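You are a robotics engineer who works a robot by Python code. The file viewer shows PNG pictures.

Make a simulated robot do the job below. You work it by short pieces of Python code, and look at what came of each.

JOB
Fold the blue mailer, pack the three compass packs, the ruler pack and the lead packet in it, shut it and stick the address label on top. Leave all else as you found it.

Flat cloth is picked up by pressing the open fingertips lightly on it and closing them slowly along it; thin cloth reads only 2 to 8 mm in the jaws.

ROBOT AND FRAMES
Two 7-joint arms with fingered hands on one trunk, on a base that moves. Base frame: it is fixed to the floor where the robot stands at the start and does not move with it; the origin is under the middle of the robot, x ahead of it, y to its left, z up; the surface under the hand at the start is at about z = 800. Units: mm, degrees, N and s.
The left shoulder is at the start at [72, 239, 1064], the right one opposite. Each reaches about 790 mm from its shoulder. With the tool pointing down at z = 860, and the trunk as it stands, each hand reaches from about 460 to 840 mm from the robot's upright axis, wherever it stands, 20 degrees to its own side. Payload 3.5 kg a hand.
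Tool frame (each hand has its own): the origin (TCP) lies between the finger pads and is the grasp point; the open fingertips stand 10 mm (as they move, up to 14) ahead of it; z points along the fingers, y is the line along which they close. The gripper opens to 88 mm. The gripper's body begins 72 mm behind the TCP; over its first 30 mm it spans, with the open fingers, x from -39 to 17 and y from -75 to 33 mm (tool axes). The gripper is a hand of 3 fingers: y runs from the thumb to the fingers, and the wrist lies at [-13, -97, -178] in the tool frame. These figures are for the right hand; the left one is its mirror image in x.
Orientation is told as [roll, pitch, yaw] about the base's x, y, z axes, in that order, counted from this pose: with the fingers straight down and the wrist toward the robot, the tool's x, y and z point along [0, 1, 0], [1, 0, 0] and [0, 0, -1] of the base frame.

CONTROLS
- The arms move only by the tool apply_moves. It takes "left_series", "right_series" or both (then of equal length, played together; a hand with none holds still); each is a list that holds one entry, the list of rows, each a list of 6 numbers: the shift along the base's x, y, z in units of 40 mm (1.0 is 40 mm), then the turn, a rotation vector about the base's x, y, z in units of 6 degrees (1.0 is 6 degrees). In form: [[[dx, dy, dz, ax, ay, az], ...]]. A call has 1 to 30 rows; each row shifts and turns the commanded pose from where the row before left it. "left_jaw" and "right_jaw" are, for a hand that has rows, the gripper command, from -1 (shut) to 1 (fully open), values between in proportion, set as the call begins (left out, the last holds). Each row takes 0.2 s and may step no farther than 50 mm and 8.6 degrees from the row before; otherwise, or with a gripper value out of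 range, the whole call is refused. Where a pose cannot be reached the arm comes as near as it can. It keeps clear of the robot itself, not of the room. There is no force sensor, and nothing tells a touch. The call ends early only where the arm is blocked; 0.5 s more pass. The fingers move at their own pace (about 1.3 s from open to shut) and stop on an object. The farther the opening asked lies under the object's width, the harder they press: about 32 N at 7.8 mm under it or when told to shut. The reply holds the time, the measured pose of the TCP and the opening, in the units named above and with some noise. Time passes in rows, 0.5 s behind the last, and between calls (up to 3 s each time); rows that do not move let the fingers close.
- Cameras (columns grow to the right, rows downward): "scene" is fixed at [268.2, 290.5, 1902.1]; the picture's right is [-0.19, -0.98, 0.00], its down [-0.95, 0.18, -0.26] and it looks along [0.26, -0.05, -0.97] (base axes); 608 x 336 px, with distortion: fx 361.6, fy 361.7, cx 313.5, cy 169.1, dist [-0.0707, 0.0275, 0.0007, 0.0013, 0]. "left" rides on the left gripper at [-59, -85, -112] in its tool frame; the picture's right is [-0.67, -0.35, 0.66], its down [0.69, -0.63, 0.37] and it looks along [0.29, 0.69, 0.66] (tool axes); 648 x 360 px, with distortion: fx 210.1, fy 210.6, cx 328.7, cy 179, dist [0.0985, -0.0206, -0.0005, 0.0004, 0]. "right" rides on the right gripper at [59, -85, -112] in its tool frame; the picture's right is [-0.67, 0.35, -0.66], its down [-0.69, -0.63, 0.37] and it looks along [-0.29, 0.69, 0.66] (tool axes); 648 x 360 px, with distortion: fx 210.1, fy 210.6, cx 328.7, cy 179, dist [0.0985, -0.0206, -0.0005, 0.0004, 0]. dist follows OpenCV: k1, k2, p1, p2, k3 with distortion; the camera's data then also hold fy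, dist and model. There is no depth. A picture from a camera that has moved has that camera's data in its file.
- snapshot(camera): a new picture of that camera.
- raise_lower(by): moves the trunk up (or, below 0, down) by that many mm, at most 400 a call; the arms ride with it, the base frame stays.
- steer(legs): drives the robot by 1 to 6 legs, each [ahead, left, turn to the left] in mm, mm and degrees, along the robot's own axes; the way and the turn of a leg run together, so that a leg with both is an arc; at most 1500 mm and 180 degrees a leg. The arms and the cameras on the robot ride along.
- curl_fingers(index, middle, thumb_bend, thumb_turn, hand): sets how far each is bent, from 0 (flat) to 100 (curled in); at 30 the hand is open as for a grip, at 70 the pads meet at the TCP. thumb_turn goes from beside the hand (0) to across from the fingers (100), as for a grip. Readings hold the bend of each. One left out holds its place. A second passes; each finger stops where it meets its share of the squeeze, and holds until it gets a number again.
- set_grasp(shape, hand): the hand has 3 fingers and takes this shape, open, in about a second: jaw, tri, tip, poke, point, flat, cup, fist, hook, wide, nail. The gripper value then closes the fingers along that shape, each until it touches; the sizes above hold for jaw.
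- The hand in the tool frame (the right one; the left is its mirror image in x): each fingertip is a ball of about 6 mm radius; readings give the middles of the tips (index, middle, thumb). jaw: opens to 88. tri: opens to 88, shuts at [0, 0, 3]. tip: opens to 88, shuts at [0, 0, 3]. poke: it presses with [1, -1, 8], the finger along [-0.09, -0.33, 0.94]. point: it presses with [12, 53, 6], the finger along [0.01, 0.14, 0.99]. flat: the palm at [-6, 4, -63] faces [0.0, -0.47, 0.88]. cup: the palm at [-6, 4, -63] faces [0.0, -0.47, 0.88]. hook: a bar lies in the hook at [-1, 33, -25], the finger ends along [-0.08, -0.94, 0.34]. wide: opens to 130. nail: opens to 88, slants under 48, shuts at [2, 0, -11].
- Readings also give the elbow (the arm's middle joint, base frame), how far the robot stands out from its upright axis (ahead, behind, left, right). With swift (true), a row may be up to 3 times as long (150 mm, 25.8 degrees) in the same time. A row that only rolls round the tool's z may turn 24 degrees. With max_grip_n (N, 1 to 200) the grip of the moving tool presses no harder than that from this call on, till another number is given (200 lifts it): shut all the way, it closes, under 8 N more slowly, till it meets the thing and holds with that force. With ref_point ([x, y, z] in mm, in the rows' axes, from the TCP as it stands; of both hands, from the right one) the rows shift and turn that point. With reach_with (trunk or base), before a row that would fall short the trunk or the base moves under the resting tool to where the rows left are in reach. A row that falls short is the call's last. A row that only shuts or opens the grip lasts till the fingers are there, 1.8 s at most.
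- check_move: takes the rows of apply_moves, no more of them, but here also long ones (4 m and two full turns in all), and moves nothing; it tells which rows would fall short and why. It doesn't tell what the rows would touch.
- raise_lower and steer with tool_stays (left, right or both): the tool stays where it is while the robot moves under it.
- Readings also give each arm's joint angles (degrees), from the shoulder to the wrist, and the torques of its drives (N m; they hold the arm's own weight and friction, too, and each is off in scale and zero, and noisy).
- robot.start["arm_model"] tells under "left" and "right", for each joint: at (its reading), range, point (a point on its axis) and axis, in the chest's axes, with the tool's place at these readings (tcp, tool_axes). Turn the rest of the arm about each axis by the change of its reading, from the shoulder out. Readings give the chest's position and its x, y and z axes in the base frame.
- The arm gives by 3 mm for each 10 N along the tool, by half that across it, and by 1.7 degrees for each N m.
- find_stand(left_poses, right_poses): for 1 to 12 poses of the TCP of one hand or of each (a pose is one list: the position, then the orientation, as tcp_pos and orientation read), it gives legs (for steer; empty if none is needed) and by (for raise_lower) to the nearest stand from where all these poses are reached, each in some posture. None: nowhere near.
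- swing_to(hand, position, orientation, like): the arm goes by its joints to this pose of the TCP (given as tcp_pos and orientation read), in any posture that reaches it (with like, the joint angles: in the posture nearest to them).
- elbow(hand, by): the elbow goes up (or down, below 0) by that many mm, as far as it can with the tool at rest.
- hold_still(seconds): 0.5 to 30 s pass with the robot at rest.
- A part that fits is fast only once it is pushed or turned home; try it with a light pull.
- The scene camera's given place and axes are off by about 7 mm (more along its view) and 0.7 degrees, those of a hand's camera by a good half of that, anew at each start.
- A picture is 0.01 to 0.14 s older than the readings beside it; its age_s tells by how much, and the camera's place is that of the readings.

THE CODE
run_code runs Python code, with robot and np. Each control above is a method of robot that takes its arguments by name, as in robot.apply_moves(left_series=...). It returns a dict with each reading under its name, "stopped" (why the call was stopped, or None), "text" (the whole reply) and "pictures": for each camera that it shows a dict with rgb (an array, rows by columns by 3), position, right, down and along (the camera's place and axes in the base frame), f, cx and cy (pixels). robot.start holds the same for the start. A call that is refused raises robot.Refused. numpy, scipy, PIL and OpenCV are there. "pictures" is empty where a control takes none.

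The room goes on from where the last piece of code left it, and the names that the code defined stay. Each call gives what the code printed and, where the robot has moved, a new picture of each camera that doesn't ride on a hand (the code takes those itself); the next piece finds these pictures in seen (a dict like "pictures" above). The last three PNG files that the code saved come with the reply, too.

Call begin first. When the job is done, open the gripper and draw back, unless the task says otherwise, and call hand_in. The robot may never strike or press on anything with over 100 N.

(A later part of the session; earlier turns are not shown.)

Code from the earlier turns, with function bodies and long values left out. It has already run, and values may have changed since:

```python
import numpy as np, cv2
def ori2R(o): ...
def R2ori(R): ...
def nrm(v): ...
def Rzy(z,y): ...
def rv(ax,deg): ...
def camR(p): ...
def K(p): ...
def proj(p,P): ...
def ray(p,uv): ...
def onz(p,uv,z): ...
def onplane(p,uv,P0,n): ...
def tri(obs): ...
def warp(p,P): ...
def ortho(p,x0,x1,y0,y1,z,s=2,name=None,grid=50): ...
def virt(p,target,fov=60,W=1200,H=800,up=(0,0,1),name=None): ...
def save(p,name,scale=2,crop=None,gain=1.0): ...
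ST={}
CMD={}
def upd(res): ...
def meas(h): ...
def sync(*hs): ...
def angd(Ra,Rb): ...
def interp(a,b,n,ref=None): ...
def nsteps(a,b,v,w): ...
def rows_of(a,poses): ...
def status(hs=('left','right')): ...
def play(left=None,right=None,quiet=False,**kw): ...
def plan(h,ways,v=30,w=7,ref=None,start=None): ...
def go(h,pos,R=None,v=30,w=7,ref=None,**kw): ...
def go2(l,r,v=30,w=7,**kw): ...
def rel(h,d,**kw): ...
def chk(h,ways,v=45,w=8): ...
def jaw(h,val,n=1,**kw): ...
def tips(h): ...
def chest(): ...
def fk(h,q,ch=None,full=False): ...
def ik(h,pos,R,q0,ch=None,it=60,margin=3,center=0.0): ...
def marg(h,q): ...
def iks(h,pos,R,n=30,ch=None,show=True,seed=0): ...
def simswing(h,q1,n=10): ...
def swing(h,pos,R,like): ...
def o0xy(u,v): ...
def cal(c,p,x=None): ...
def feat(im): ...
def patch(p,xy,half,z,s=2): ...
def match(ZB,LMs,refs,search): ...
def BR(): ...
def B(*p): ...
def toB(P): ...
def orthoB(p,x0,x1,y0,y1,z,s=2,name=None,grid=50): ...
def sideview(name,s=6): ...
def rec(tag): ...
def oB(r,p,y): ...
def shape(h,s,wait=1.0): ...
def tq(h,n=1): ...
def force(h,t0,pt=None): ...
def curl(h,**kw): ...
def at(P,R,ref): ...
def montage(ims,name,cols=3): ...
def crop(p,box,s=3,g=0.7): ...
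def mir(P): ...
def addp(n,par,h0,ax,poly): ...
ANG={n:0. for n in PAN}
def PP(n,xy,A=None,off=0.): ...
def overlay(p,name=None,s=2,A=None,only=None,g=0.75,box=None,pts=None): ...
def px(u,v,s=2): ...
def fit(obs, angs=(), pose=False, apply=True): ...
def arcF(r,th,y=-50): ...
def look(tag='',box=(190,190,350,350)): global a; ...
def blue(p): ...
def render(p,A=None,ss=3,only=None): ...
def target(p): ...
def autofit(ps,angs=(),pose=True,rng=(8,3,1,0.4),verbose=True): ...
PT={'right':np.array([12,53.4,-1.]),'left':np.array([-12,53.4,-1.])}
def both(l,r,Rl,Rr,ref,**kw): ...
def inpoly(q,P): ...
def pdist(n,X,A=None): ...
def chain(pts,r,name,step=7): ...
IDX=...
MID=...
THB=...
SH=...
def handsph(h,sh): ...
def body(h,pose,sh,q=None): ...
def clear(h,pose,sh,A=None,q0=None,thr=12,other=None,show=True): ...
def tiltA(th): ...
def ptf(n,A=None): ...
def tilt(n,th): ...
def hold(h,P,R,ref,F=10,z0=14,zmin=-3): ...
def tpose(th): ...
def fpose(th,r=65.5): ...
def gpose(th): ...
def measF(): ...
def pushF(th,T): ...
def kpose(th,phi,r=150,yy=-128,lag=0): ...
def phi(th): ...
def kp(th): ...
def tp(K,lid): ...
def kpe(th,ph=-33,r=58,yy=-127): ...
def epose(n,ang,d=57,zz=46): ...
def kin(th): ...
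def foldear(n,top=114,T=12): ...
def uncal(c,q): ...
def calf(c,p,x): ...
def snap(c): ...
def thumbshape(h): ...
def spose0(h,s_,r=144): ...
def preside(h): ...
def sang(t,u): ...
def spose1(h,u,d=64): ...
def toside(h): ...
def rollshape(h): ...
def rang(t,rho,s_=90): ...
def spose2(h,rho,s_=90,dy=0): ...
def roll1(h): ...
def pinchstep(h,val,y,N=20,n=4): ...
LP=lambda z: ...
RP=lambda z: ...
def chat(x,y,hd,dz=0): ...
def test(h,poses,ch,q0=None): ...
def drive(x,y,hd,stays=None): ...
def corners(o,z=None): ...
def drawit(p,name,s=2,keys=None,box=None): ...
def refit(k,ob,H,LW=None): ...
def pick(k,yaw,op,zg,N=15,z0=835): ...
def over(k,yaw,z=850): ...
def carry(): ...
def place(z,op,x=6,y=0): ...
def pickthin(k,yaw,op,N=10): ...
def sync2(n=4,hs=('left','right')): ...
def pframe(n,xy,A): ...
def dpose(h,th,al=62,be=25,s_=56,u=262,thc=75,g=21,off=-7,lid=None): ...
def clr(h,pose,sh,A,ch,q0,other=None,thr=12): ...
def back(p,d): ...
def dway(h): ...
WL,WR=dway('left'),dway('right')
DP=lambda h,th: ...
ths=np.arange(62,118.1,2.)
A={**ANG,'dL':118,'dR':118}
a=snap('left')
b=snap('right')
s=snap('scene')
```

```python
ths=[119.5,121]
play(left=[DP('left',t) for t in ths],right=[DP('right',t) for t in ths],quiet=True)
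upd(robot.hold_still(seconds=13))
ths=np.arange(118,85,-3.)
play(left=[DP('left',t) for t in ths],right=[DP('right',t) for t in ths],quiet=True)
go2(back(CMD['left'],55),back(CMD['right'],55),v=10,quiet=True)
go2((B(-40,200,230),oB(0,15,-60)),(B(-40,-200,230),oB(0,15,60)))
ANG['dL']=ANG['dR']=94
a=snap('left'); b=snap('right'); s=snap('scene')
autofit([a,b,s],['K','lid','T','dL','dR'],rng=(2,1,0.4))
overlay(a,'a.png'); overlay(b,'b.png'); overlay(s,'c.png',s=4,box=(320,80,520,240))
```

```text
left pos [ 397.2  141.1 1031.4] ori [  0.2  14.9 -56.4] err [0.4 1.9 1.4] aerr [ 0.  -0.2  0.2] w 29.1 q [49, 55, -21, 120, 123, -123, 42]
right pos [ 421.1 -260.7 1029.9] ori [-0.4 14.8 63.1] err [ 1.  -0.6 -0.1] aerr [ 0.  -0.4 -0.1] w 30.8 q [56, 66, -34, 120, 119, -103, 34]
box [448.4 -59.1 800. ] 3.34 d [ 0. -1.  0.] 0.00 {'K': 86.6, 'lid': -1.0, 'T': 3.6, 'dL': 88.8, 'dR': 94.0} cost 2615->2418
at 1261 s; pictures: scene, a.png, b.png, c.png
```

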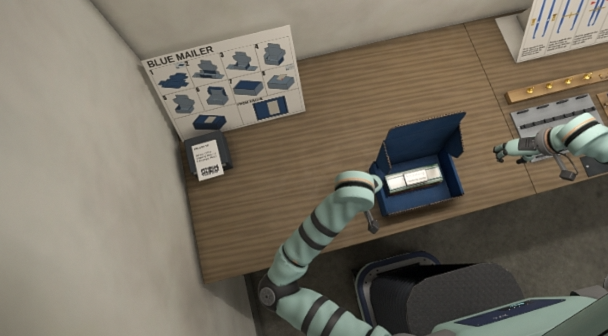

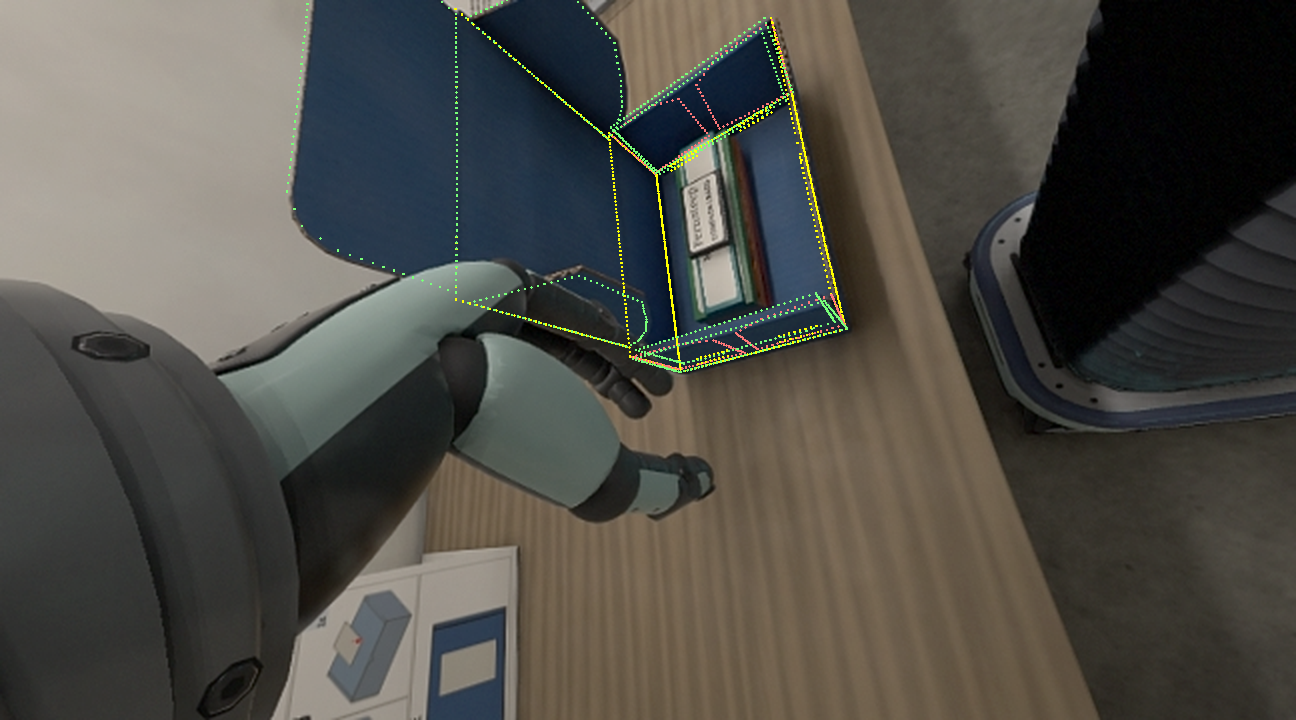

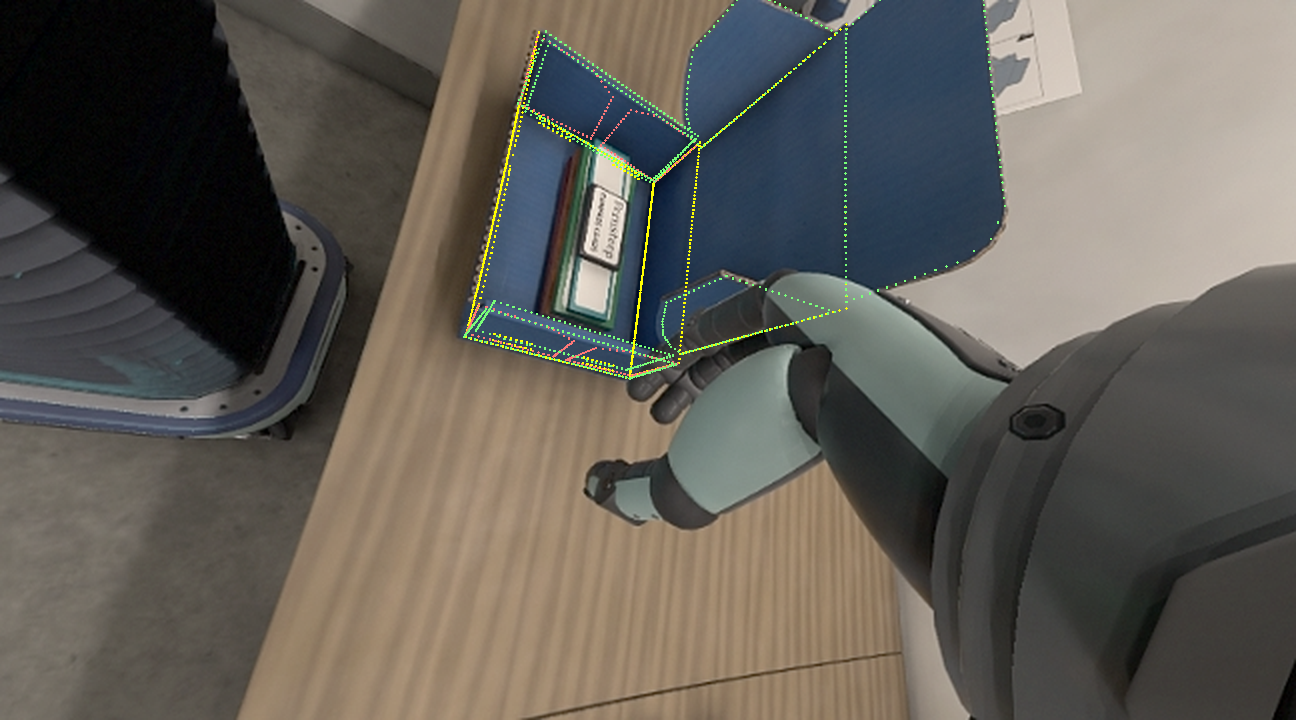

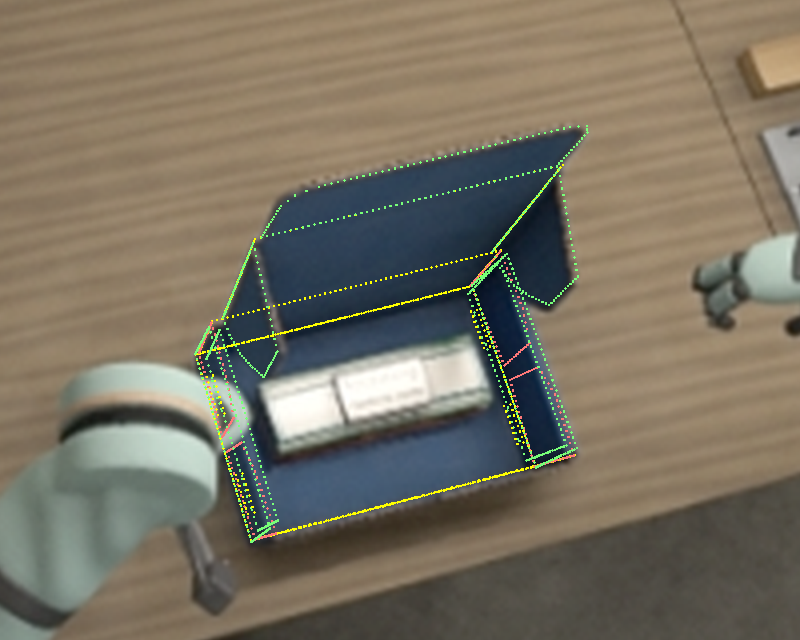

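```python
ANG['dL']=93.5
def tpose(ph,phh=None,ro=25,s_=58,y=-10):
    if phh is None: phh=np.interp(ph,[3,88],[8,70])
    _,e1,ey,nn=pframe('T',(340,0),{'T':phh}); r_=np.radians(ro)
    z=-e1*np.cos(r_)+ey*np.sin(r_); yy=-nn
    R=BR()@np.c_[np.cross(yy,z),yy,z]
    return at(B(PP('T',(306.7+s_,y),{'T':ph},0)),R,np.array([0,0,3.]))
for ro in (25,40):
    q=ST['right_joint angles']
    q,_=clr('right',back(tpose(3.6,ro=ro),45),'j35',ANG,None,q)
    for ph in (3.6,30,60,88):
        print(ph,end=' '); q,_=clr('right',tpose(ph,ro=ro),'shut',{**ANG,'T':ph},None,q,thr=15)
    q,_=clr('right',back(tpose(65,ro=ro),45),'j35',{**ANG,'T':65},None,q)
```

```text
r e0 m39 [79, 45, -46, 105, 84, -92, 106] el [351, -430, 1175] ymin 8 {}
3.6 r e0 m40 [76, 42, -50, 104, 77, -89, 107] el [353, -417, 1152] ymin -11 {'thumb-T': -1, 'index-T': -2, 'middle-T': -2}
30 r e0 m24 [65, 41, -48, 120, 49, -90, 112] el [334, -431, 1097] ymin -11 {'thumb-T': -1, 'index-T': -2, 'middle-T': -2}
60 r e0 m16 [48, 36, -51, 128, 9, -82, 106] el [287, -436, 1016] ymin -11 {'thumb-T': -1, 'index-T': -2, 'middle-T': -3}
88 r e0 m23 [36, 33, -56, 121, -37, -63, 111] el [234, -440, 966] ymin -11 {'thumb-T': -1, 'index-T': -1, 'middle-T': -3}
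r e0 m7 [37, 30, -41, 137, 6, -81, 91] el [243, -427, 966] ymin 8 {}
r e0 m36 [66, 46, -36, 108, 78, -79, 101] el [329, -457, 1121] ymin 28 {}
3.6 r e0 m37 [64, 41, -39, 107, 71, -77, 102] el [332, -434, 1097] ymin -1 {'thumb-T': -1, 'index-T': -2, 'middle-T': -1}
30 r e0 m24 [51, 38, -36, 120, 43, -72, 99] el [298, -442, 1037] ymin -1 {'thumb-T': -1, 'index-T': -2, 'middle-T': -2}
60 r e0 m19 [35, 33, -38, 125, 7, -53, 89] el [236, -442, 968] ymin -1 {'thumb-T': -1, 'index-T': -1, 'middle-T': -3}
88 r e0 m26 [19, 22, -33, 118, -38, -19, 85] el [156, -408, 910] ymin -1 {'thumb-T': -1, 'index-T': -1, 'middle-T': -4}
r e0 m10 [29, 36, -33, 134, 7, -52, 86] el [210, -467, 964] ymin 28 {}
at 1261 s; pictures: none, as the robot has not moved
```

```python
go2((B(-60,260,215),oB(0,30,-70)),(B(-20,-130,330),oB(0,10,45)),right_jaw=0,quiet=True)
go('right',*back(tpose(3.6),55),quiet=True)
go('right',*tpose(3.6),v=8)
a=snap('left'); b=snap('right'); overlay(a,'a.png'); overlay(b,'b.png')
```

```text
right pos [ 543.6  -66.4 1088.2] ori [25.  -3.7  3.3] err [ 0.4 -1.5 -2. ] aerr [-0.   0.3 -0. ] w 44.1 q [75, 42, -49, 105, 77, -90, 107]
at 1267 s; pictures: scene, a.png, b.png
```

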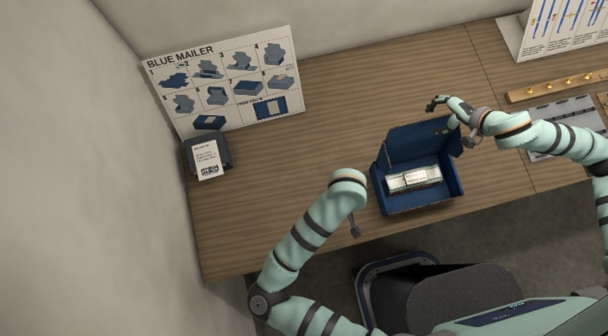

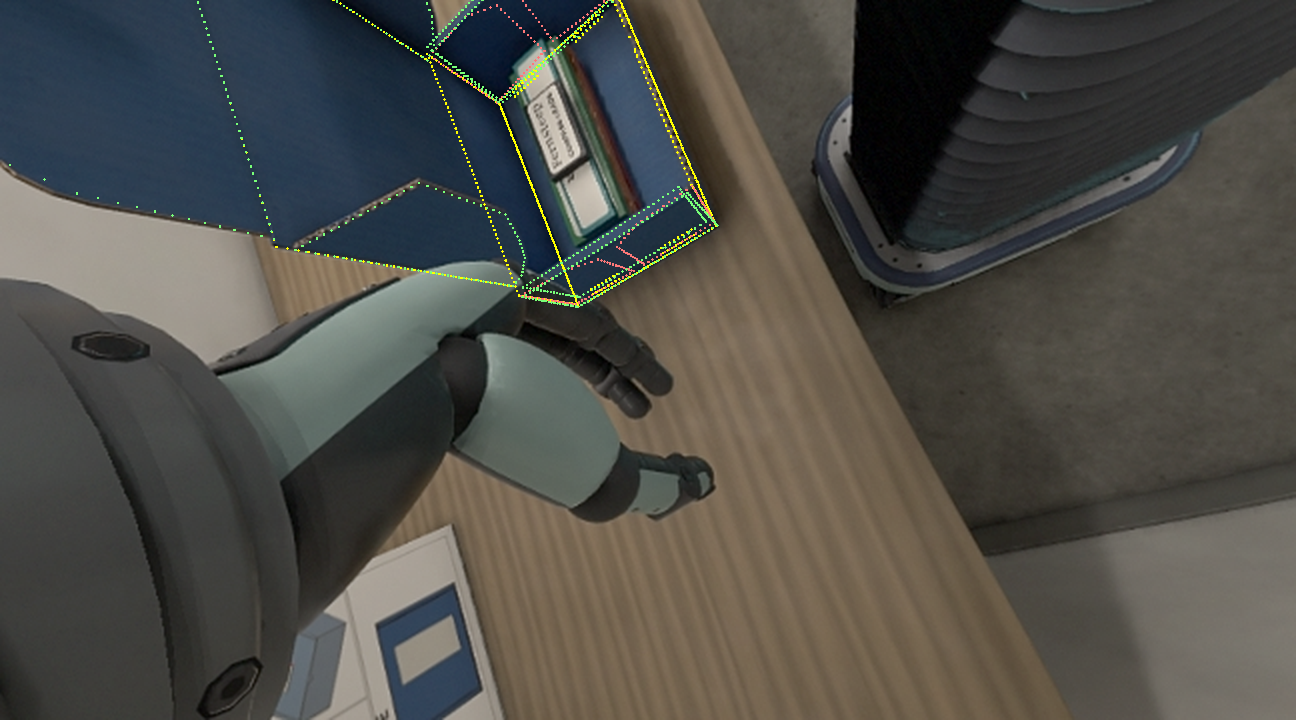

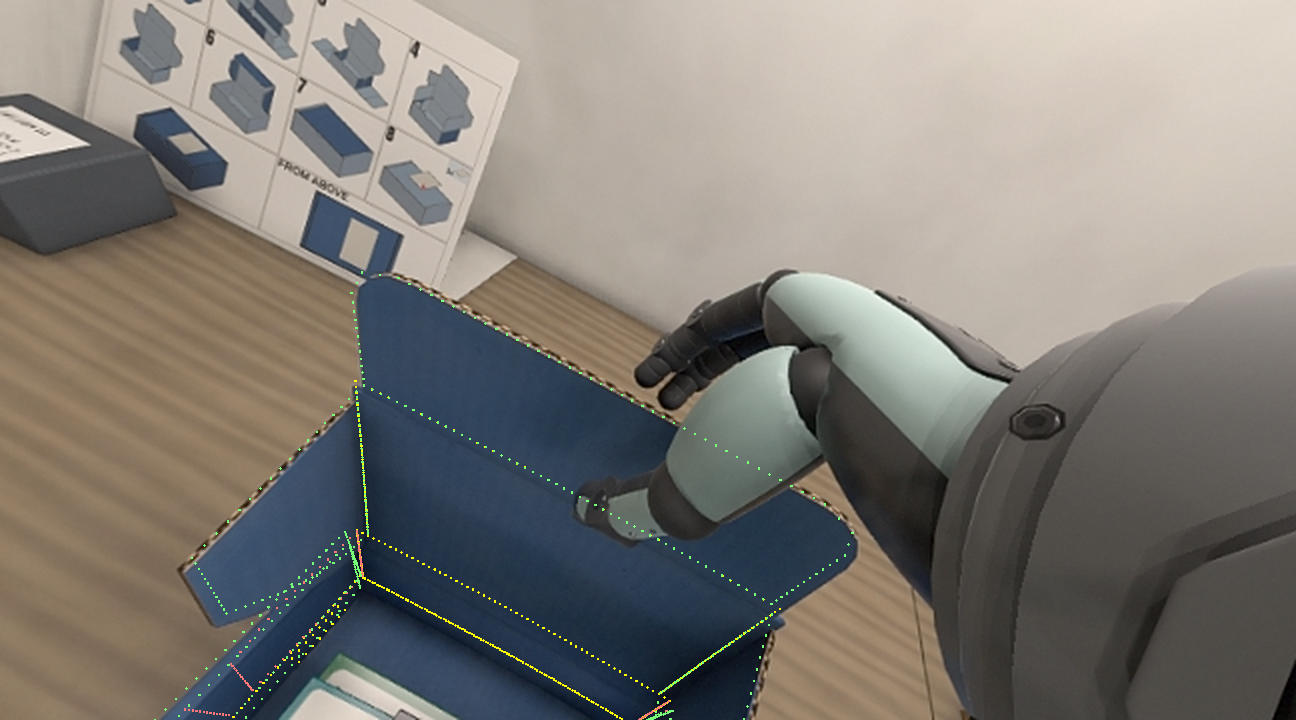

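```python
go('left',B(-60,270,215),oB(0,5,-70),quiet=True)
t0=tq('right')
play(right=[CMD['right']]*7,right_jaw=-1,max_grip_n=15); print(ST['right_fingertips'],force('right',t0))
play(right=[tpose(t) for t in np.arange(6,45.1,2.)]); print(ST['right_fingertips'],force('right',t0))
A={**ANG,'T':44}
a=snap('left'); b=snap('right'); overlay(a,'a.png',A=A); overlay(b,'b.png',A=A)
```

```text
right pos [ 544.   -65.6 1090.6] ori [24.9 -3.7  3.3] err [ 0.8 -0.7  0.4] aerr [-0.1  0.3 -0. ] w 1.3 q [75, 42, -49, 105, 77, -90, 107]
[[7.4, 3.0, 3.0], [-9.1, 2.8, 2.4], [1.0, -7.4, 1.9]] [ 0.6  1.1 -2.6]
right pos [ 501.5  -69.1 1083.7] ori [ 24.9 -33.7   2.9] err [-2.7 -2.   7.3] aerr [-0.1 -0.2 -0.5] w 0.3 q [62, 43, -53, 127, 33, -89, 116]
[[5.2, 6.1, 4.3], [-11.3, 5.4, 2.9], [2.8, -4.0, 0.9]] [ 0.   0.1 12.6]
at 1277 s; pictures: scene, a.png, b.png
```

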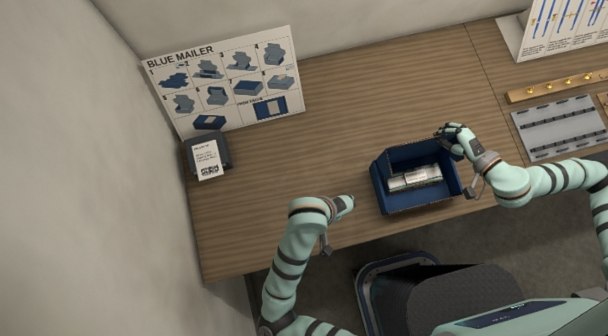

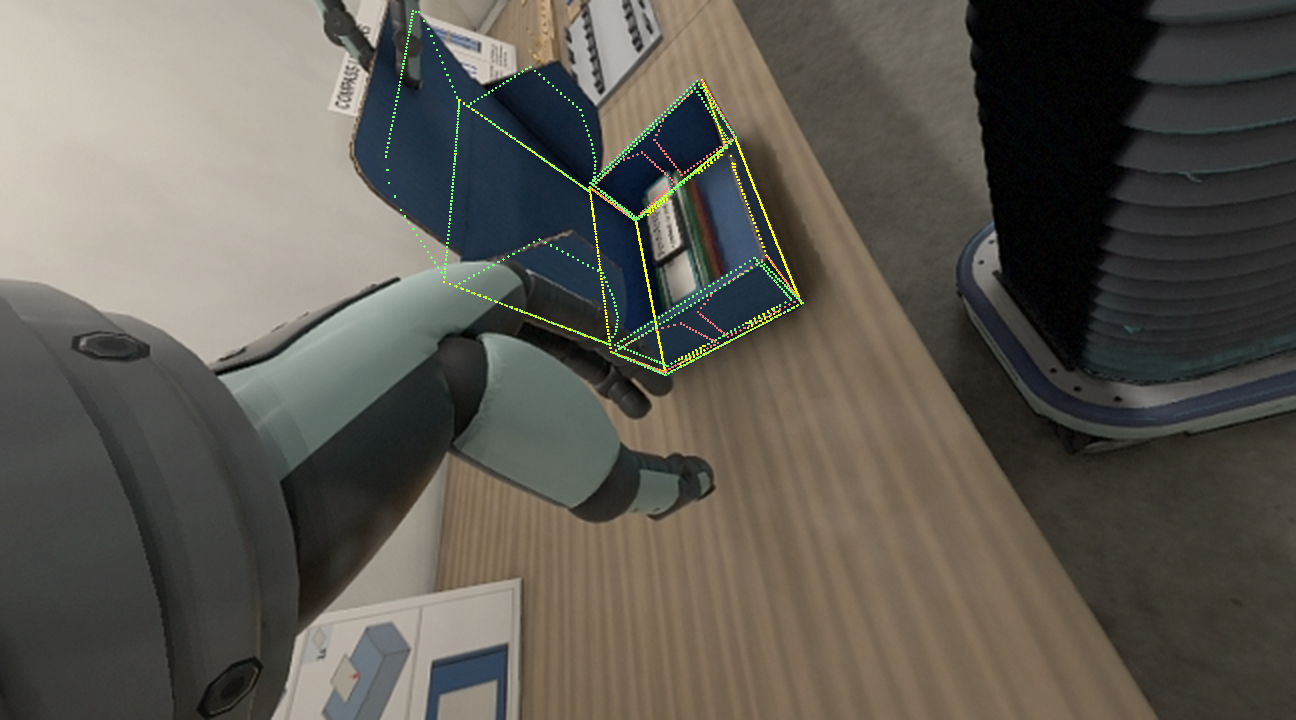

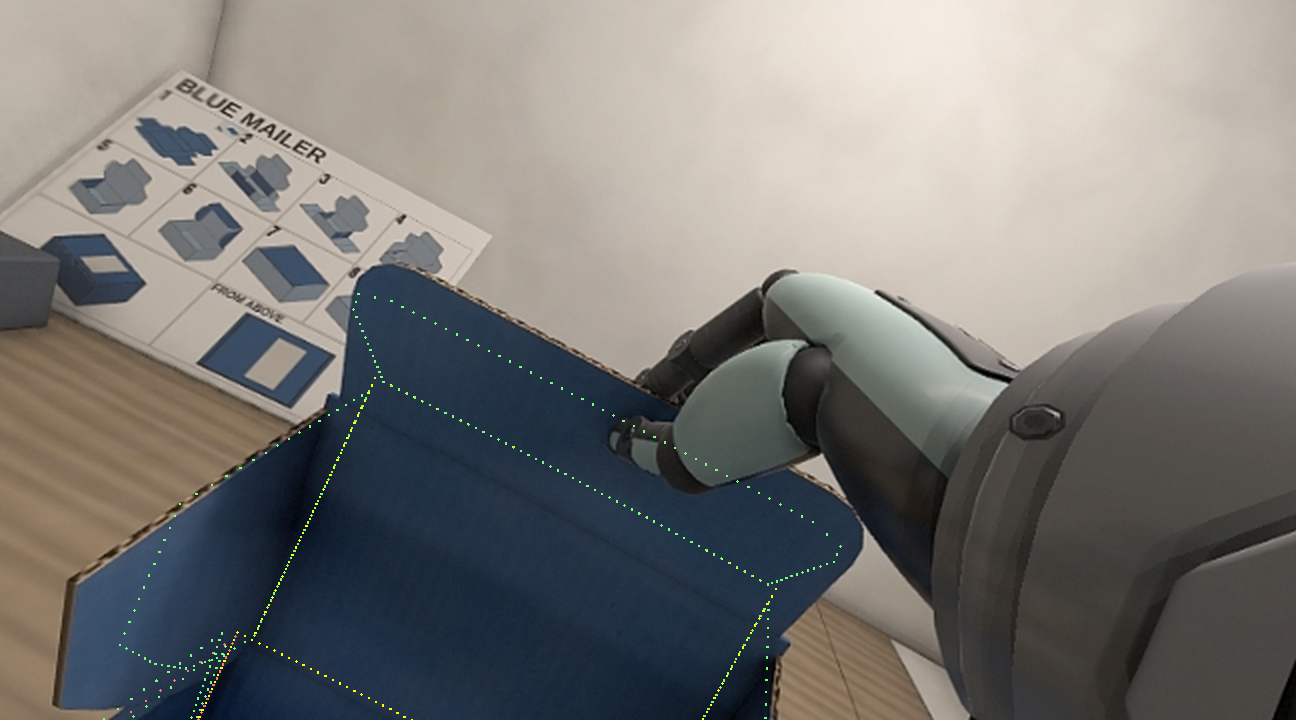

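```python
A0=dict(ANG); ANG['lid']=10; ANG['T']=8
autofit([a,b],['lid','T','dL','dR'],pose=False,rng=(4,2,1,0.4)); overlay(a,'a.png')
play(right=[tpose(t) for t in np.arange(42,3.5,-3.)]); print(force('right',t0))
jaw('right',0,n=4,quiet=True,max_grip_n=200)
go('right',*back(tpose(3.6),45),v=10,quiet=True)
ANG.update(A0)
a=snap('left'); b=snap('right'); s=snap('scene')
autofit([a,b,s],['lid','T','dL','dR'],rng=(2,1,0.4)); overlay(a,'b.png'); overlay(b,'c.png')
```

```text
box [448.4 -59.1 800. ] 3.34 d [0. 0. 0.] 0.00 {'lid': 10.0, 'T': 6.0, 'dL': 95.5, 'dR': 99.0} cost 2530->2055
Traceback (most recent call last):
  File "code129", line 3, in <module>
    play(right=[tpose(t) for t in np.arange(42,3.5,-3.)]); print(force('right',t0))
    ~~~~^^^^^^^^^^^^^^^^^^^^^^^^^^^^^^^^^^^^^^^^^^^^^^^^^
Refused: row 1 steps farther than a row can; nothing moved
at 1277 s; pictures: scene, a.png
```

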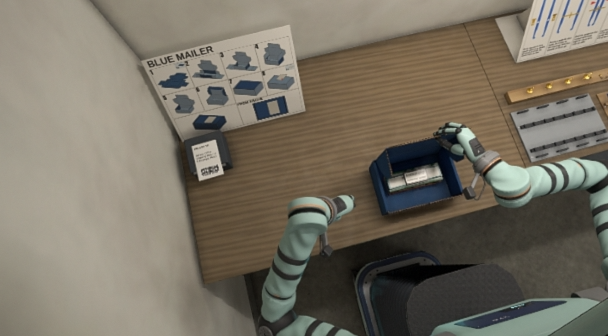

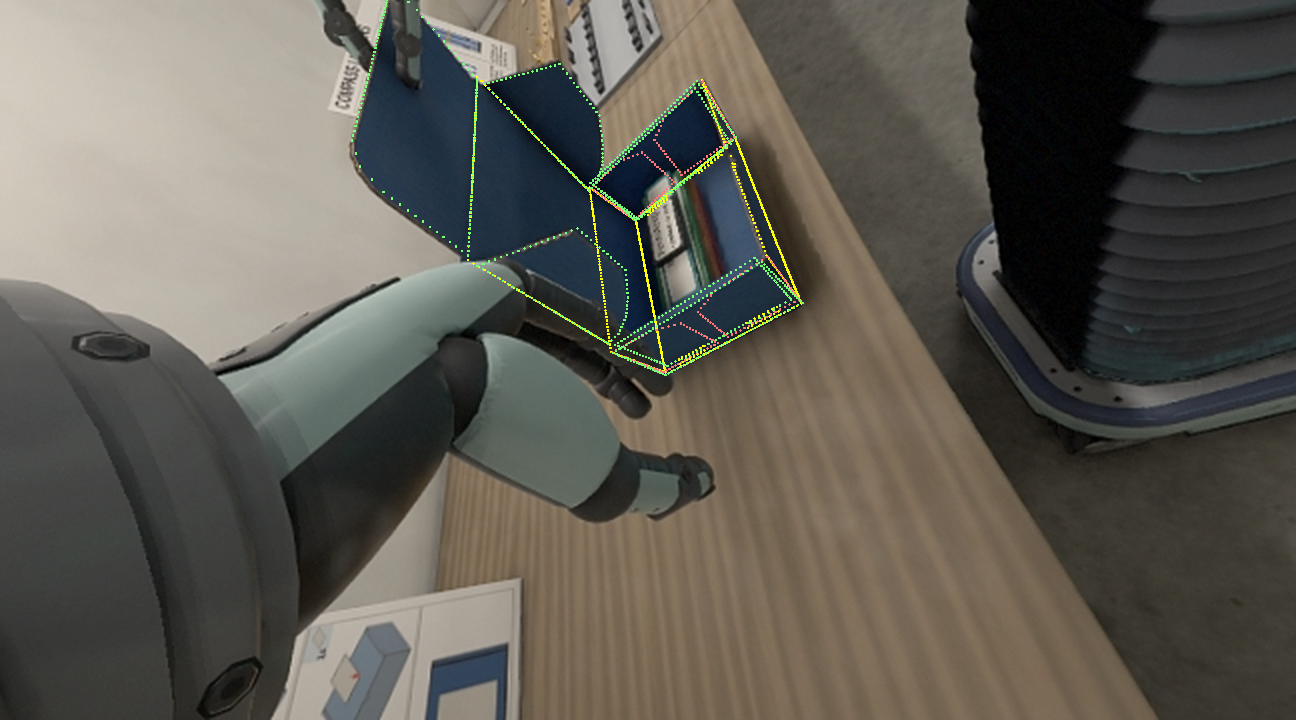

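```python
ANG.update(A0)
play(right=[tpose(t) for t in np.arange(42,3.5,-3.)]); print(force('right',t0))
jaw('right',0,n=4,quiet=True,max_grip_n=200)
go('right',*back(tpose(3.6),45),v=10,quiet=True)
a=snap('left'); b=snap('right'); s=snap('scene')
autofit([a,b,s],['lid','T','dL','dR'],rng=(2,1,0.4)); overlay(a,'b.png'); overlay(b,'c.png')
print(SH.keys(), SH['j35'], SH['point'], IDX, THB, MID)
```

```text
right pos [ 541.8  -65.1 1090.4] ori [24.7 -5.8  2.9] err [ 1.1 -0.1  0.2] aerr [-0.3 -0.  -0.5] w 0.9 q [74, 41, -48, 107, 74, -91, 108]
[ 0.2  0.8 -2.2]
box [448.4 -58.7 800. ] 3.22 d [0.  0.4 0. ] -0.12 {'lid': 1.0, 'T': 3.0, 'dL': 94.1, 'dR': 99.6} cost 4109->2229
dict_keys(['jaw', 'shut', 'poke', 'point', 'thumb', 'thumbj', 'nail', 'thumbc', 'thumbjc', 'j35', 'roll']) ('j35', 'j35', 'j35') ('point', 'curl', 'point') {'jaw': [(8, 24, -65), (7, 40, -27), (6, 45, -8), (5, 49, 2)], 'flat': [(8, 24, -65), (9, 52, -42), (10, 70, -28), (10, 80, -20)], 'poke': [(8, 24, -65), (5, 14, -28), (3, 6, -8), (1, -1, 2)], 'point': [(8, 24, -65), (10, 51, -32), (11, 56, -9), (12, 53, 0)], 'shut': [(8, 24, -65), (7, 27, -26), (6, 16, -6), (5, 6, 3)], 'nail': [(8, 24, -65), (4, 50, -34), (2, 41, -14), (0, 28, -10)], 'curl': [(8, 24, -65), (7, 22, -26), (6, 0, -26), (5, -4, -40)], 'j35': [(8, 24, -65), (7, 33, -26), (6, 30, -8), (5, 24, 3)]} {'jaw': [(3, -42, -43), (1, -48, -13), (0, -51, 2)], 'nail': [(3, -42, -43), (2, -50, -16), (1, -29, -11)], 'poke': [(5, -38, -40), (6, -14, -15), (6, -3, -33)], 'shut': [(3, -35, -42), (1, -22, -14), (0, -7, 3)], 'point': [(12, -7, -43), (14, 17, -18), (15, 30, -22)], 'j35': [(3, -38, -42), (1, -33, -13), (0, -24, 3)], 'wide': [(3, -44, -44), (1, -54, -15), (0, -58, 0)]} {'jaw': [(-9, 24, -65), (-9, 48, -34), (-9, 50, -10), (-9, 50, 3)], 'flat':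 [(-9, 24, -65), (-9, 55, -42), (-9, 76, -26), (-9, 89, -16)], 'curl': [(-9, 24, -65), (-9, 22, -26), (-8, 0, -26), (-8, -4, -40)], 'shut': [(-9, 24, -65), (-9, 32, -26), (-9, 18, -6), (-9, 6, 3)], 'j35': [(-9, 24, -65), (-9, 39, -28), (-9, 32, -8), (-9, 24, 3)]}
at 1284 s; pictures: scene, b.png, c.png
```

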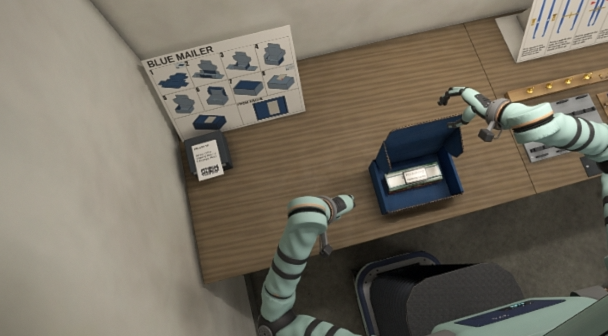

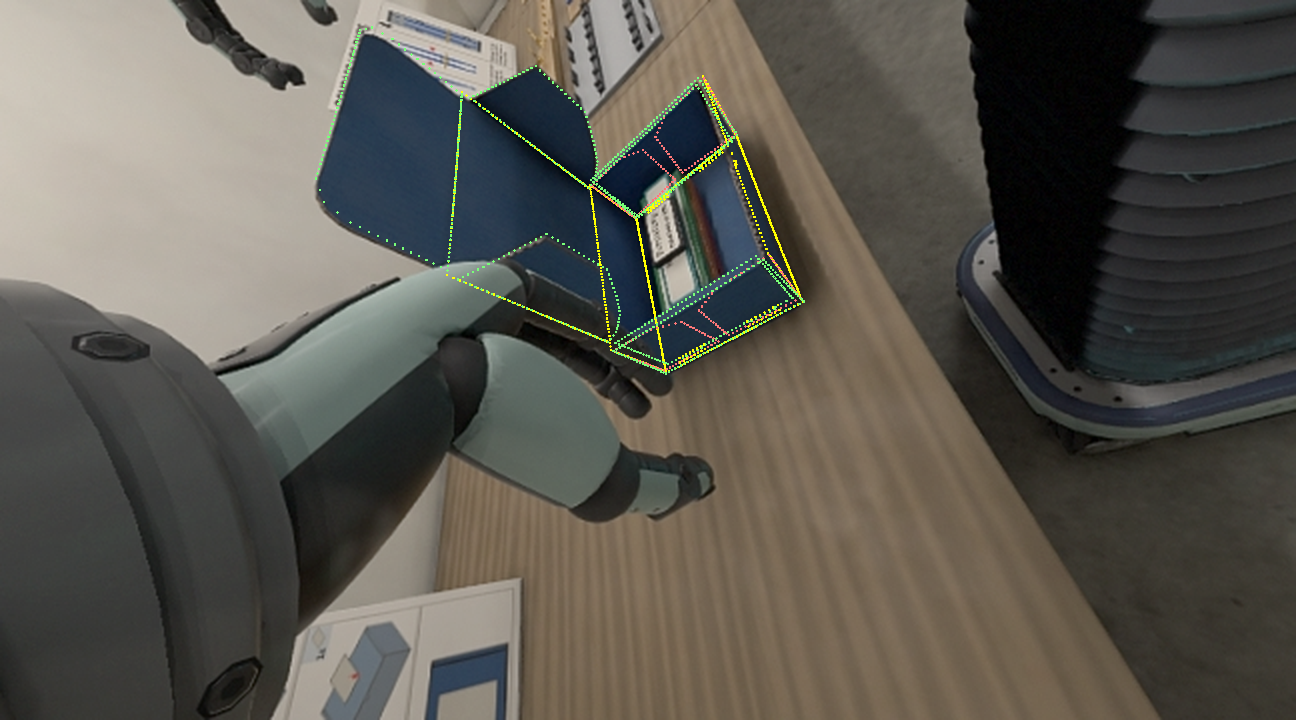

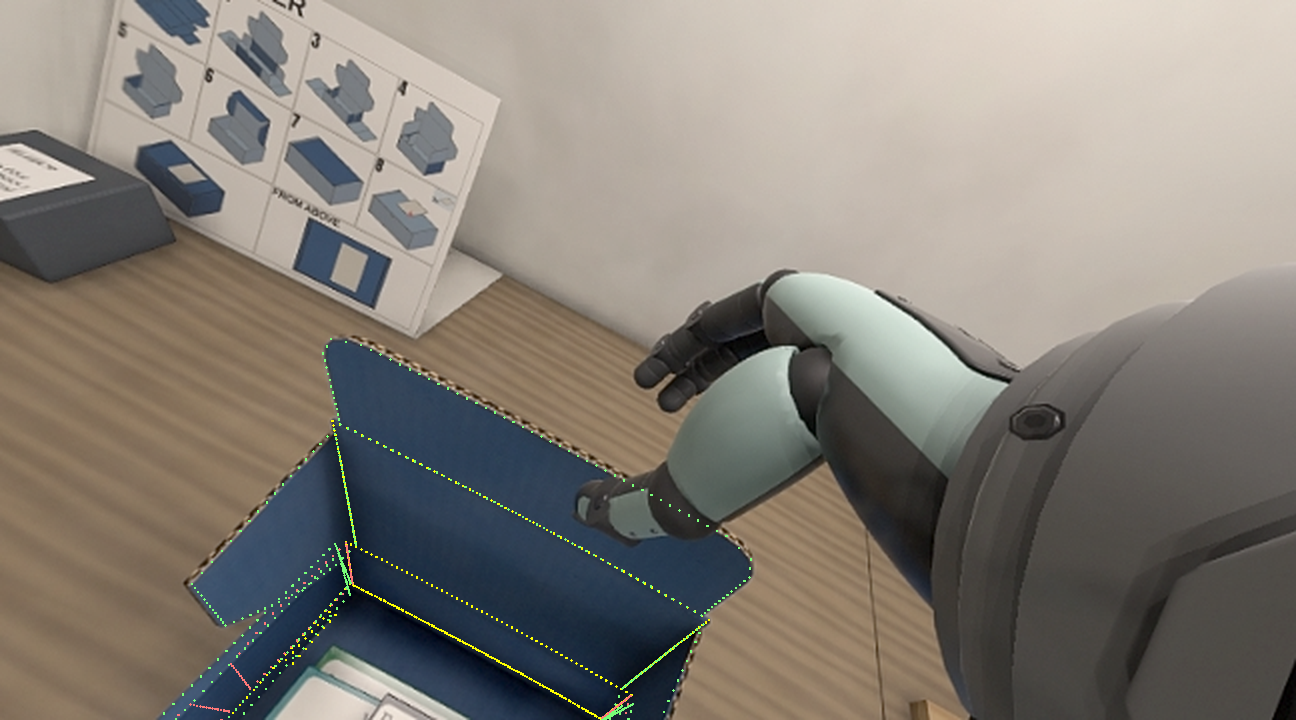

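```python
ANG['dR']=94.5; ANG['dL']=93.5
def tfork(h,ph,al=60,be=25,s_=56,y=74,thc=70,g=20.5,off=-7):
    sg=1 if h=='left' else -1
    thh=ph if ph<thc-15 else np.interp(ph,[thc-15,100],[thc-15,thc+5])
    _,e1,ey,nn=pframe('T',(340,0),{'T':thh}); e2=sg*ey
    b=np.radians(be); a_=np.radians(al)
    tt=-e1*np.cos(b)+e2*np.sin(b); z=-e1*np.sin(b)-e2*np.cos(b); yy=tt*np.sin(a_)+nn*np.cos(a_)
    R=BR()@np.c_[np.cross(yy,z),yy,z]
    return at(B(PP('T',(306.7+s_,sg*y),{'T':ph},off)),R,np.array([0,-g,3.5]))
x0,y0,h0=ST['robot x, y, heading']
for dz in (0,90):
    ch=chat(x0,y0,h0,dz); q=[60,55,-55,100,90,-65,20]; print(dz)
    q,_=clr('left',back(tfork('left',3,al=58,g=32,off=-12),50),'j35',ANG,ch,q)
    for ph in (3,30,60,90):
        print(ph,end=' '); q,_=clr('left',tfork('left',ph),'j35',{**ANG,'T':ph},ch,q,thr=12)
```

```text
0
l e28 m3 [91, 60, -79, 77, 161, -95, 169] el [277, 337, 1242] ymin 116 {}
3 l e19 m3 [94, 53, -83, 75, 161, -91, 169] el [298, 307, 1243] ymin 66 {'thumb-T': 1, 'index-T': 3}
30 l e0 m10 [101, 65, -93, 100, 136, -57, 162] el [261, 344, 1283] ymin 66 {'thumb-T': 1, 'index-T': 3}
60 l e0 m3 [132, 55, -144, 120, 160, 11, 99] el [250, 276, 1389] ymin 66 {'thumb-T': 1, 'index-T': 5, 'index-dL': 4, 'middle-dL': 0}
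90 l e0 m6 [122, 55, -141, 125, 153, 37, 79] el [268, 291, 1351] ymin 66 {'thumb-T': 2, 'index-dL': -5, 'middle-dL': -5}
90
l e0 m3 [83, 52, -79, 68, 161, -98, 167] el [295, 317, 1286] ymin 116 {}
3 l e0 m5 [84, 47, -80, 68, 157, -92, 167] el [309, 292, 1279] ymin 66 {'thumb-T': 1, 'index-T': 3}
30 l e0 m11 [88, 60, -91, 98, 124, -50, 161] el [273, 344, 1314] ymin 66 {'thumb-T': 1, 'index-T': 3}
60 l e0 m7 [30, 33, -22, 114, 72, -87, 165] el [171, 303, 1054] ymin 66 {'thumb-T': 1, 'index-T': 5, 'index-dL': 4, 'middle-dL': 0}
90 l e0 m28 [16, 14, -11, 116, 55, -81, 138] el [102, 224, 991] ymin 66 {'thumb-T': 2, 'index-dL': -5, 'middle-dL': -5}
at 1284 s; pictures: none, as the robot has not moved
```

```python
print(PT)
def lprop(d=0,u=17,y=5,az=-48,up=3):
    a_=np.radians(az); z=nrm(np.array([np.cos(a_),np.sin(a_),np.tan(np.radians(up))])); yy=np.array([-np.sin(a_),np.cos(a_),0])
    R=BR()@np.c_[np.cross(yy,z),yy,z]
    return at(B(PP('lid',(306.7-u,y),{},7+d)),R,PT['left'])
IS=np.array([5.,6,3])
def tpush(ph,s_=60,y=0,off=-7):
    tl=np.interp(ph,[0,40,90],[20,0,-12])
    return at(B(PP('T',(306.7+s_,y),{'T':ph},off)),BR()@rv([0,1,0],tl)@ori2R([0,10,85]),IS)
for dz in (0,60):
    ch=chat(x0,y0,h0,dz); print(dz)
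    ql,_=clr('left',lprop(120),'point',ANG,ch,ST['left_joint angles'])
    ql,ol=clr('left',lprop(),'point',{**ANG,'T':90},ch,ql,thr=20)
    q=ST['right_joint angles']
    for ph in (-10,3,30,60,90):
        print(ph,end=' '); q,_=clr('right',tpush(ph),'shut',{**ANG,'T':max(ph,3)},ch,q,other=ol,thr=20)
```

```text
{'right': array([12. , 53.4, -1. ]), 'left': array([-12. ,  53.4,  -1. ])}
0
l e0 m4 [-28, -19, -42, 124, -40, -14, 105] el [-97, 25, 938] ymin -23 {}
l e0 m7 [3, -16, -26, 108, -39, -25, 124] el [39, 60, 899] ymin -23 {'index-lid': -1, 'thumb-T': 9, 'index-T': 9, 'thenar-T': 12, 'palm-T': 17}
-10 r e12 m3 [103, 6, -4, 5, 99, -129, -11] el [352, -215, 1252] ymin -11 {'thumb-T': 17, 'index-T': 12}
3 r e1 m3 [104, 5, 3, 5, 94, -130, -10] el [350, -212, 1255] ymin -11 {'thumb-T': 4, 'index-T': -1, 'middle-T': 12}
30 r e49 m3 [106, 3, 4, 5, 87, -128, -15] el [345, -200, 1261] ymin -11 {'thumb-T': 4, 'index-T': -1, 'middle-T': 11}
60 r e89 m3 [105, 1, 4, 5, 81, -124, -19] el [340, -189, 1256] ymin -18 {'thumb-T': 3, 'index-T': -1, 'middle-T': 8}
90 r e115 m3 [103, -2, 3, 5, 76, -119, -24] el [339, -181, 1242] ymin -34 {'thumb-T': 2, 'index-T': -1, 'middle-T': 3, 'thumb-OTHER': 16, 'index-OTHER': 13, 'middle-OTHER': 15}
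60
l e0 m4 [-30, -19, -36, 114, 50, 3, 9] el [-101, 26, 999] ymin -23 {}
l e0 m18 [7, -5, -32, 99, 101, 28, -30] el [52, 113, 947] ymin -23 {'index-lid': -1, 'thumb-T': 9, 'index-T': 9, 'thenar-T': 12, 'palm-T': 17}
-10 r e9 m3 [98, 5, -12, 5, 101, -121, -18] el [354, -211, 1281] ymin -11 {'thumb-T': 17, 'index-T': 12}
3 r e4 m3 [98, 4, -4, 5, 95, -123, -17] el [353, -210, 1283] ymin -11 {'thumb-T': 4, 'index-T': -1, 'middle-T': 12}
30 r e53 m3 [100, 1, 0, 5, 85, -120, -22] el [348, -199, 1287] ymin -11 {'thumb-T': 4, 'index-T': -1, 'middle-T': 11}
60 r e91 m3 [99, -1, 2, 5, 77, -116, -26] el [344, -189, 1280] ymin -18 {'thumb-T': 3, 'index-T': -1, 'middle-T': 8}
90 r e116 m3 [97, -4, 2, 5, 70, -110, -31] el [341, -182, 1265] ymin -31 {'thumb-T': 2, 'index-T': -1, 'middle-T': 3, 'thumb-OTHER': 16, 'index-OTHER': 13, 'middle-OTHER': 15}
at 1284 s; pictures: none, as the robot has not moved
```

```python
def tpush(ph,s_=60,y=0,off=-7):
    tl=np.interp(ph,[0,40,90],[17,0,-12]); pi=np.interp(ph,[0,40,90],[-25,-20,-5])
    return at(B(PP('T',(306.7+s_,y),{'T':ph},off)),BR()@rv([0,1,0],tl)@ori2R([0,pi,85]),IS)
Q0=[60,55,-55,100,90,-65,20]
for dx,dz in ((0,0),(20,40)):
    ch=chat(x0+dx,y0,h0,dz); print(dx,dz)
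    ql,_=clr('left',lprop(110,az=-66),'point',ANG,ch,Q0)
    ql,ol=clr('left',lprop(az=-66),'point',{**ANG,'T':90},ch,Q0,thr=20)
    for ph in (-10,3,30,60,90):
        print(ph,end=' '); q,_=clr('right',tpush(ph),'shut',{**ANG,'T':max(ph,3)},ch,Q0,other=ol,thr=20)
```

```text
0 0
l e0 m14 [-12, 0, -34, 130, 8, -26, 89] el [-46, 137, 891] ymin -3 {}
l e0 m21 [8, -2, -22, 112, 18, -26, 88] el [62, 137, 886] ymin -3 {'index-lid': -1, 'thumb-T': 9, 'index-T': 9, 'thenar-T': 12, 'palm-T': 16}
-10 r e0 m31 [73, 25, -28, 57, 133, -95, -12] el [360, -349, 1119] ymin -7 {'thumb-T': 15, 'index-T': 12, 'thenar-T': 14}
3 r e0 m32 [72, 28, -30, 64, 132, -92, -10] el [357, -365, 1114] ymin -7 {'thumb-T': 1, 'index-T': -1, 'thenar-T': 4, 'middle-T': 13}
30 r e0 m38 [69, 37, -37, 82, 126, -79, -13] el [348, -407, 1116] ymin -7 {'thumb-T': 0, 'index-T': -1, 'thenar-T': 11, 'middle-T': 11}
60 r e0 m48 [71, 43, -45, 95, 116, -71, -9] el [343, -432, 1132] ymin -7 {'thumb-T': -1, 'index-T': -1, 'middle-T': 8}
90 r e0 m41 [73, 44, -52, 103, 103, -70, -1] el [344, -435, 1143] ymin -10 {'thumb-T': -1, 'index-T': -1, 'middle-T': 3, 'thumb-OTHER': 18, 'index-OTHER': 14, 'middle-OTHER': 15}
20 40
l e0 m19 [-18, 2, -34, 125, 12, -15, 78] el [-57, 141, 939] ymin -3 {}
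l e0 m22 [2, -1, -24, 109, 22, -18, 77] el [51, 137, 924] ymin -3 {'index-lid': -1, 'thumb-T': 9, 'index-T': 9, 'thenar-T': 12, 'palm-T': 16}
-10 r e0 m33 [67, 27, -31, 65, 131, -89, -14] el [368, -369, 1129] ymin -7 {'thumb-T': 15, 'index-T': 12, 'thenar-T': 14}
3 r e0 m34 [66, 30, -33, 71, 130, -86, -13] el [364, -383, 1128] ymin -7 {'thumb-T': 1, 'index-T': -1, 'thenar-T': 4, 'middle-T': 13}
30 r e0 m42 [64, 38, -40, 88, 122, -73, -15] el [355, -422, 1134] ymin -7 {'thumb-T': 0, 'index-T': -1, 'thenar-T': 11, 'middle-T': 11}
60 r e0 m43 [66, 44, -47, 101, 110, -66, -10] el [352, -444, 1151] ymin -7 {'thumb-T': -1, 'index-T': -1, 'middle-T': 8}
90 r e0 m37 [68, 45, -54, 107, 96, -66, 0] el [355, -443, 1160] ymin -10 {'thumb-T': -1, 'index-T': -1, 'middle-T': 3, 'thumb-OTHER': 18, 'index-OTHER': 14, 'middle-OTHER': 15}
at 1284 s; pictures: none, as the robot has not moved
```

```python
r=robot.raise_lower(by=30,tool_stays='both'); upd(r); sync(); print(r['stopped'])
go('right',*back(tpush(-10),90),quiet=True)
jaw('right',-1,n=6,quiet=True,max_grip_n=20)
shape('left','point',2)
LPR=lambda d:lprop(d,az=-66)
w1=(LPR(170)[0]+BR()@[0,130,0],LPR(0)[1])
print(chk('left',[w1,LPR(110),LPR(0)]))
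iks('left',*LPR(0),n=12)
```

```text
None
left point [29.0, 100.0, 97.0, 87.0] [[-10.2, 52.0, -1.0], [7.5, -5.5, -47.9], [-15.4, 25.4, -23.3]] 80.4
every row is in reach
left fingertips at the last pose, as now bent (base frame): [[528.0, -51.0, 1012.0], [455.0, -36.0, 991.0], [493.0, -43.0, 1015.0]]
{'stopped': None, 'text': 'every row is in reach\nleft fingertips at the last pose, as now bent (base frame): [[528.0, -51.0, 1012.0], [455.0, -36.0, 991.0], [493.0, -43.0, 1015.0]]', 'every row is in reach': '', 'left fingertips at the last pose, as now bent (base frame)': [[528.0, -51.0, 1012.0], [455.0, -36.0, 991.0], [493.0, -43.0, 1015.0]], 'pictures': {}}
[30, 31, -56, 107, 119, 42, -12] marg 37 elbow [165. 283. 983.] wrist [315.  38. 979.]
[64, 40, -96, 108, -26, -76, -129] marg 36 elbow [ 275.  291. 1109.] wrist [315.  38. 979.]
[4, -8, -18, 106, -153, 23, -132] marg 11 elbow [ 42. 105. 919.] wrist [315.  38. 979.]
at 1295 s; pictures: scene
```

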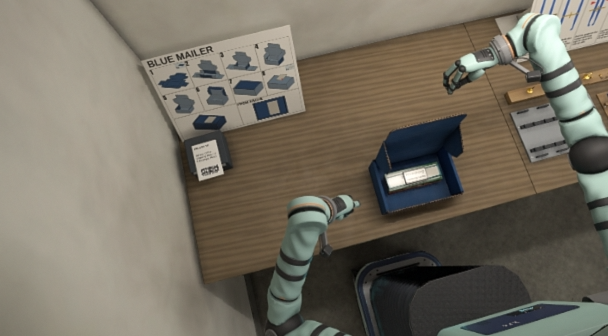

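```python
go('left',*w1,v=25,w=6); print(ST['left_elbow'])
go('left',*LPR(110),v=25); print(ST['left_elbow'])
go('left',*LPR(12),v=15,quiet=True)
go('right',*tpush(-10),v=15)
sync2(3)
go('left',*LPR(0),v=3)
a=snap('left'); b=snap('right'); overlay(a,'a.png'); overlay(b,'b.png'); print(toB(tips('left')),toB(tips('right')))
```

```text
left pos [ 305.1   42.7 1009.1] ori [-92.4   0.1  27.3] err [-0.  -2.5  0.8] aerr [0.5 0.4 0.1] w 80.4 q [-32, 3, -11, 138, 79, -33, 32]
[-150.0, 148.0, 957.3]
left pos [ 372.3  -85.  1009. ] ori [-92.4   0.1  27.3] err [ 0.  -3.8  3.2] aerr [0.5 0.4 0.1] w 80.4 q [-6, 11, -40, 125, -23, -24, 127]
[-27.4, 193.0, 919.7]
right pos [ 562.1  -58.5 1085.2] ori [ 18.4 -22.2  81. ] err [ 1.   1.  -0.6] aerr [-0.2  0.1  0.2] w 0.0 q [71, 23, -28, 53, 132, -95, -17]
left shift [ 1.4 -1.  -0.5]
right shift [ 1.1  0.9 -0.6]
left pos [ 480.5  -75.2 1000.7] ori [-92.4   0.1  27.3] err [-1.5 -0.1 -0.5] aerr [0.5 0.4 0.1] w 80.4 q [13, 11, -33, 107, -16, -22, 132]
[[ 78.    4.3 210.8]
 [  6.7  22.9 191.2]
 [ 44.6  13.9 215.1]] [[107.8  -5.9 284.2]
 [123.1  -6.3 280. ]
 [115.4  -6.6 284.5]]
at 1311 s; pictures: scene, a.png, b.png
```

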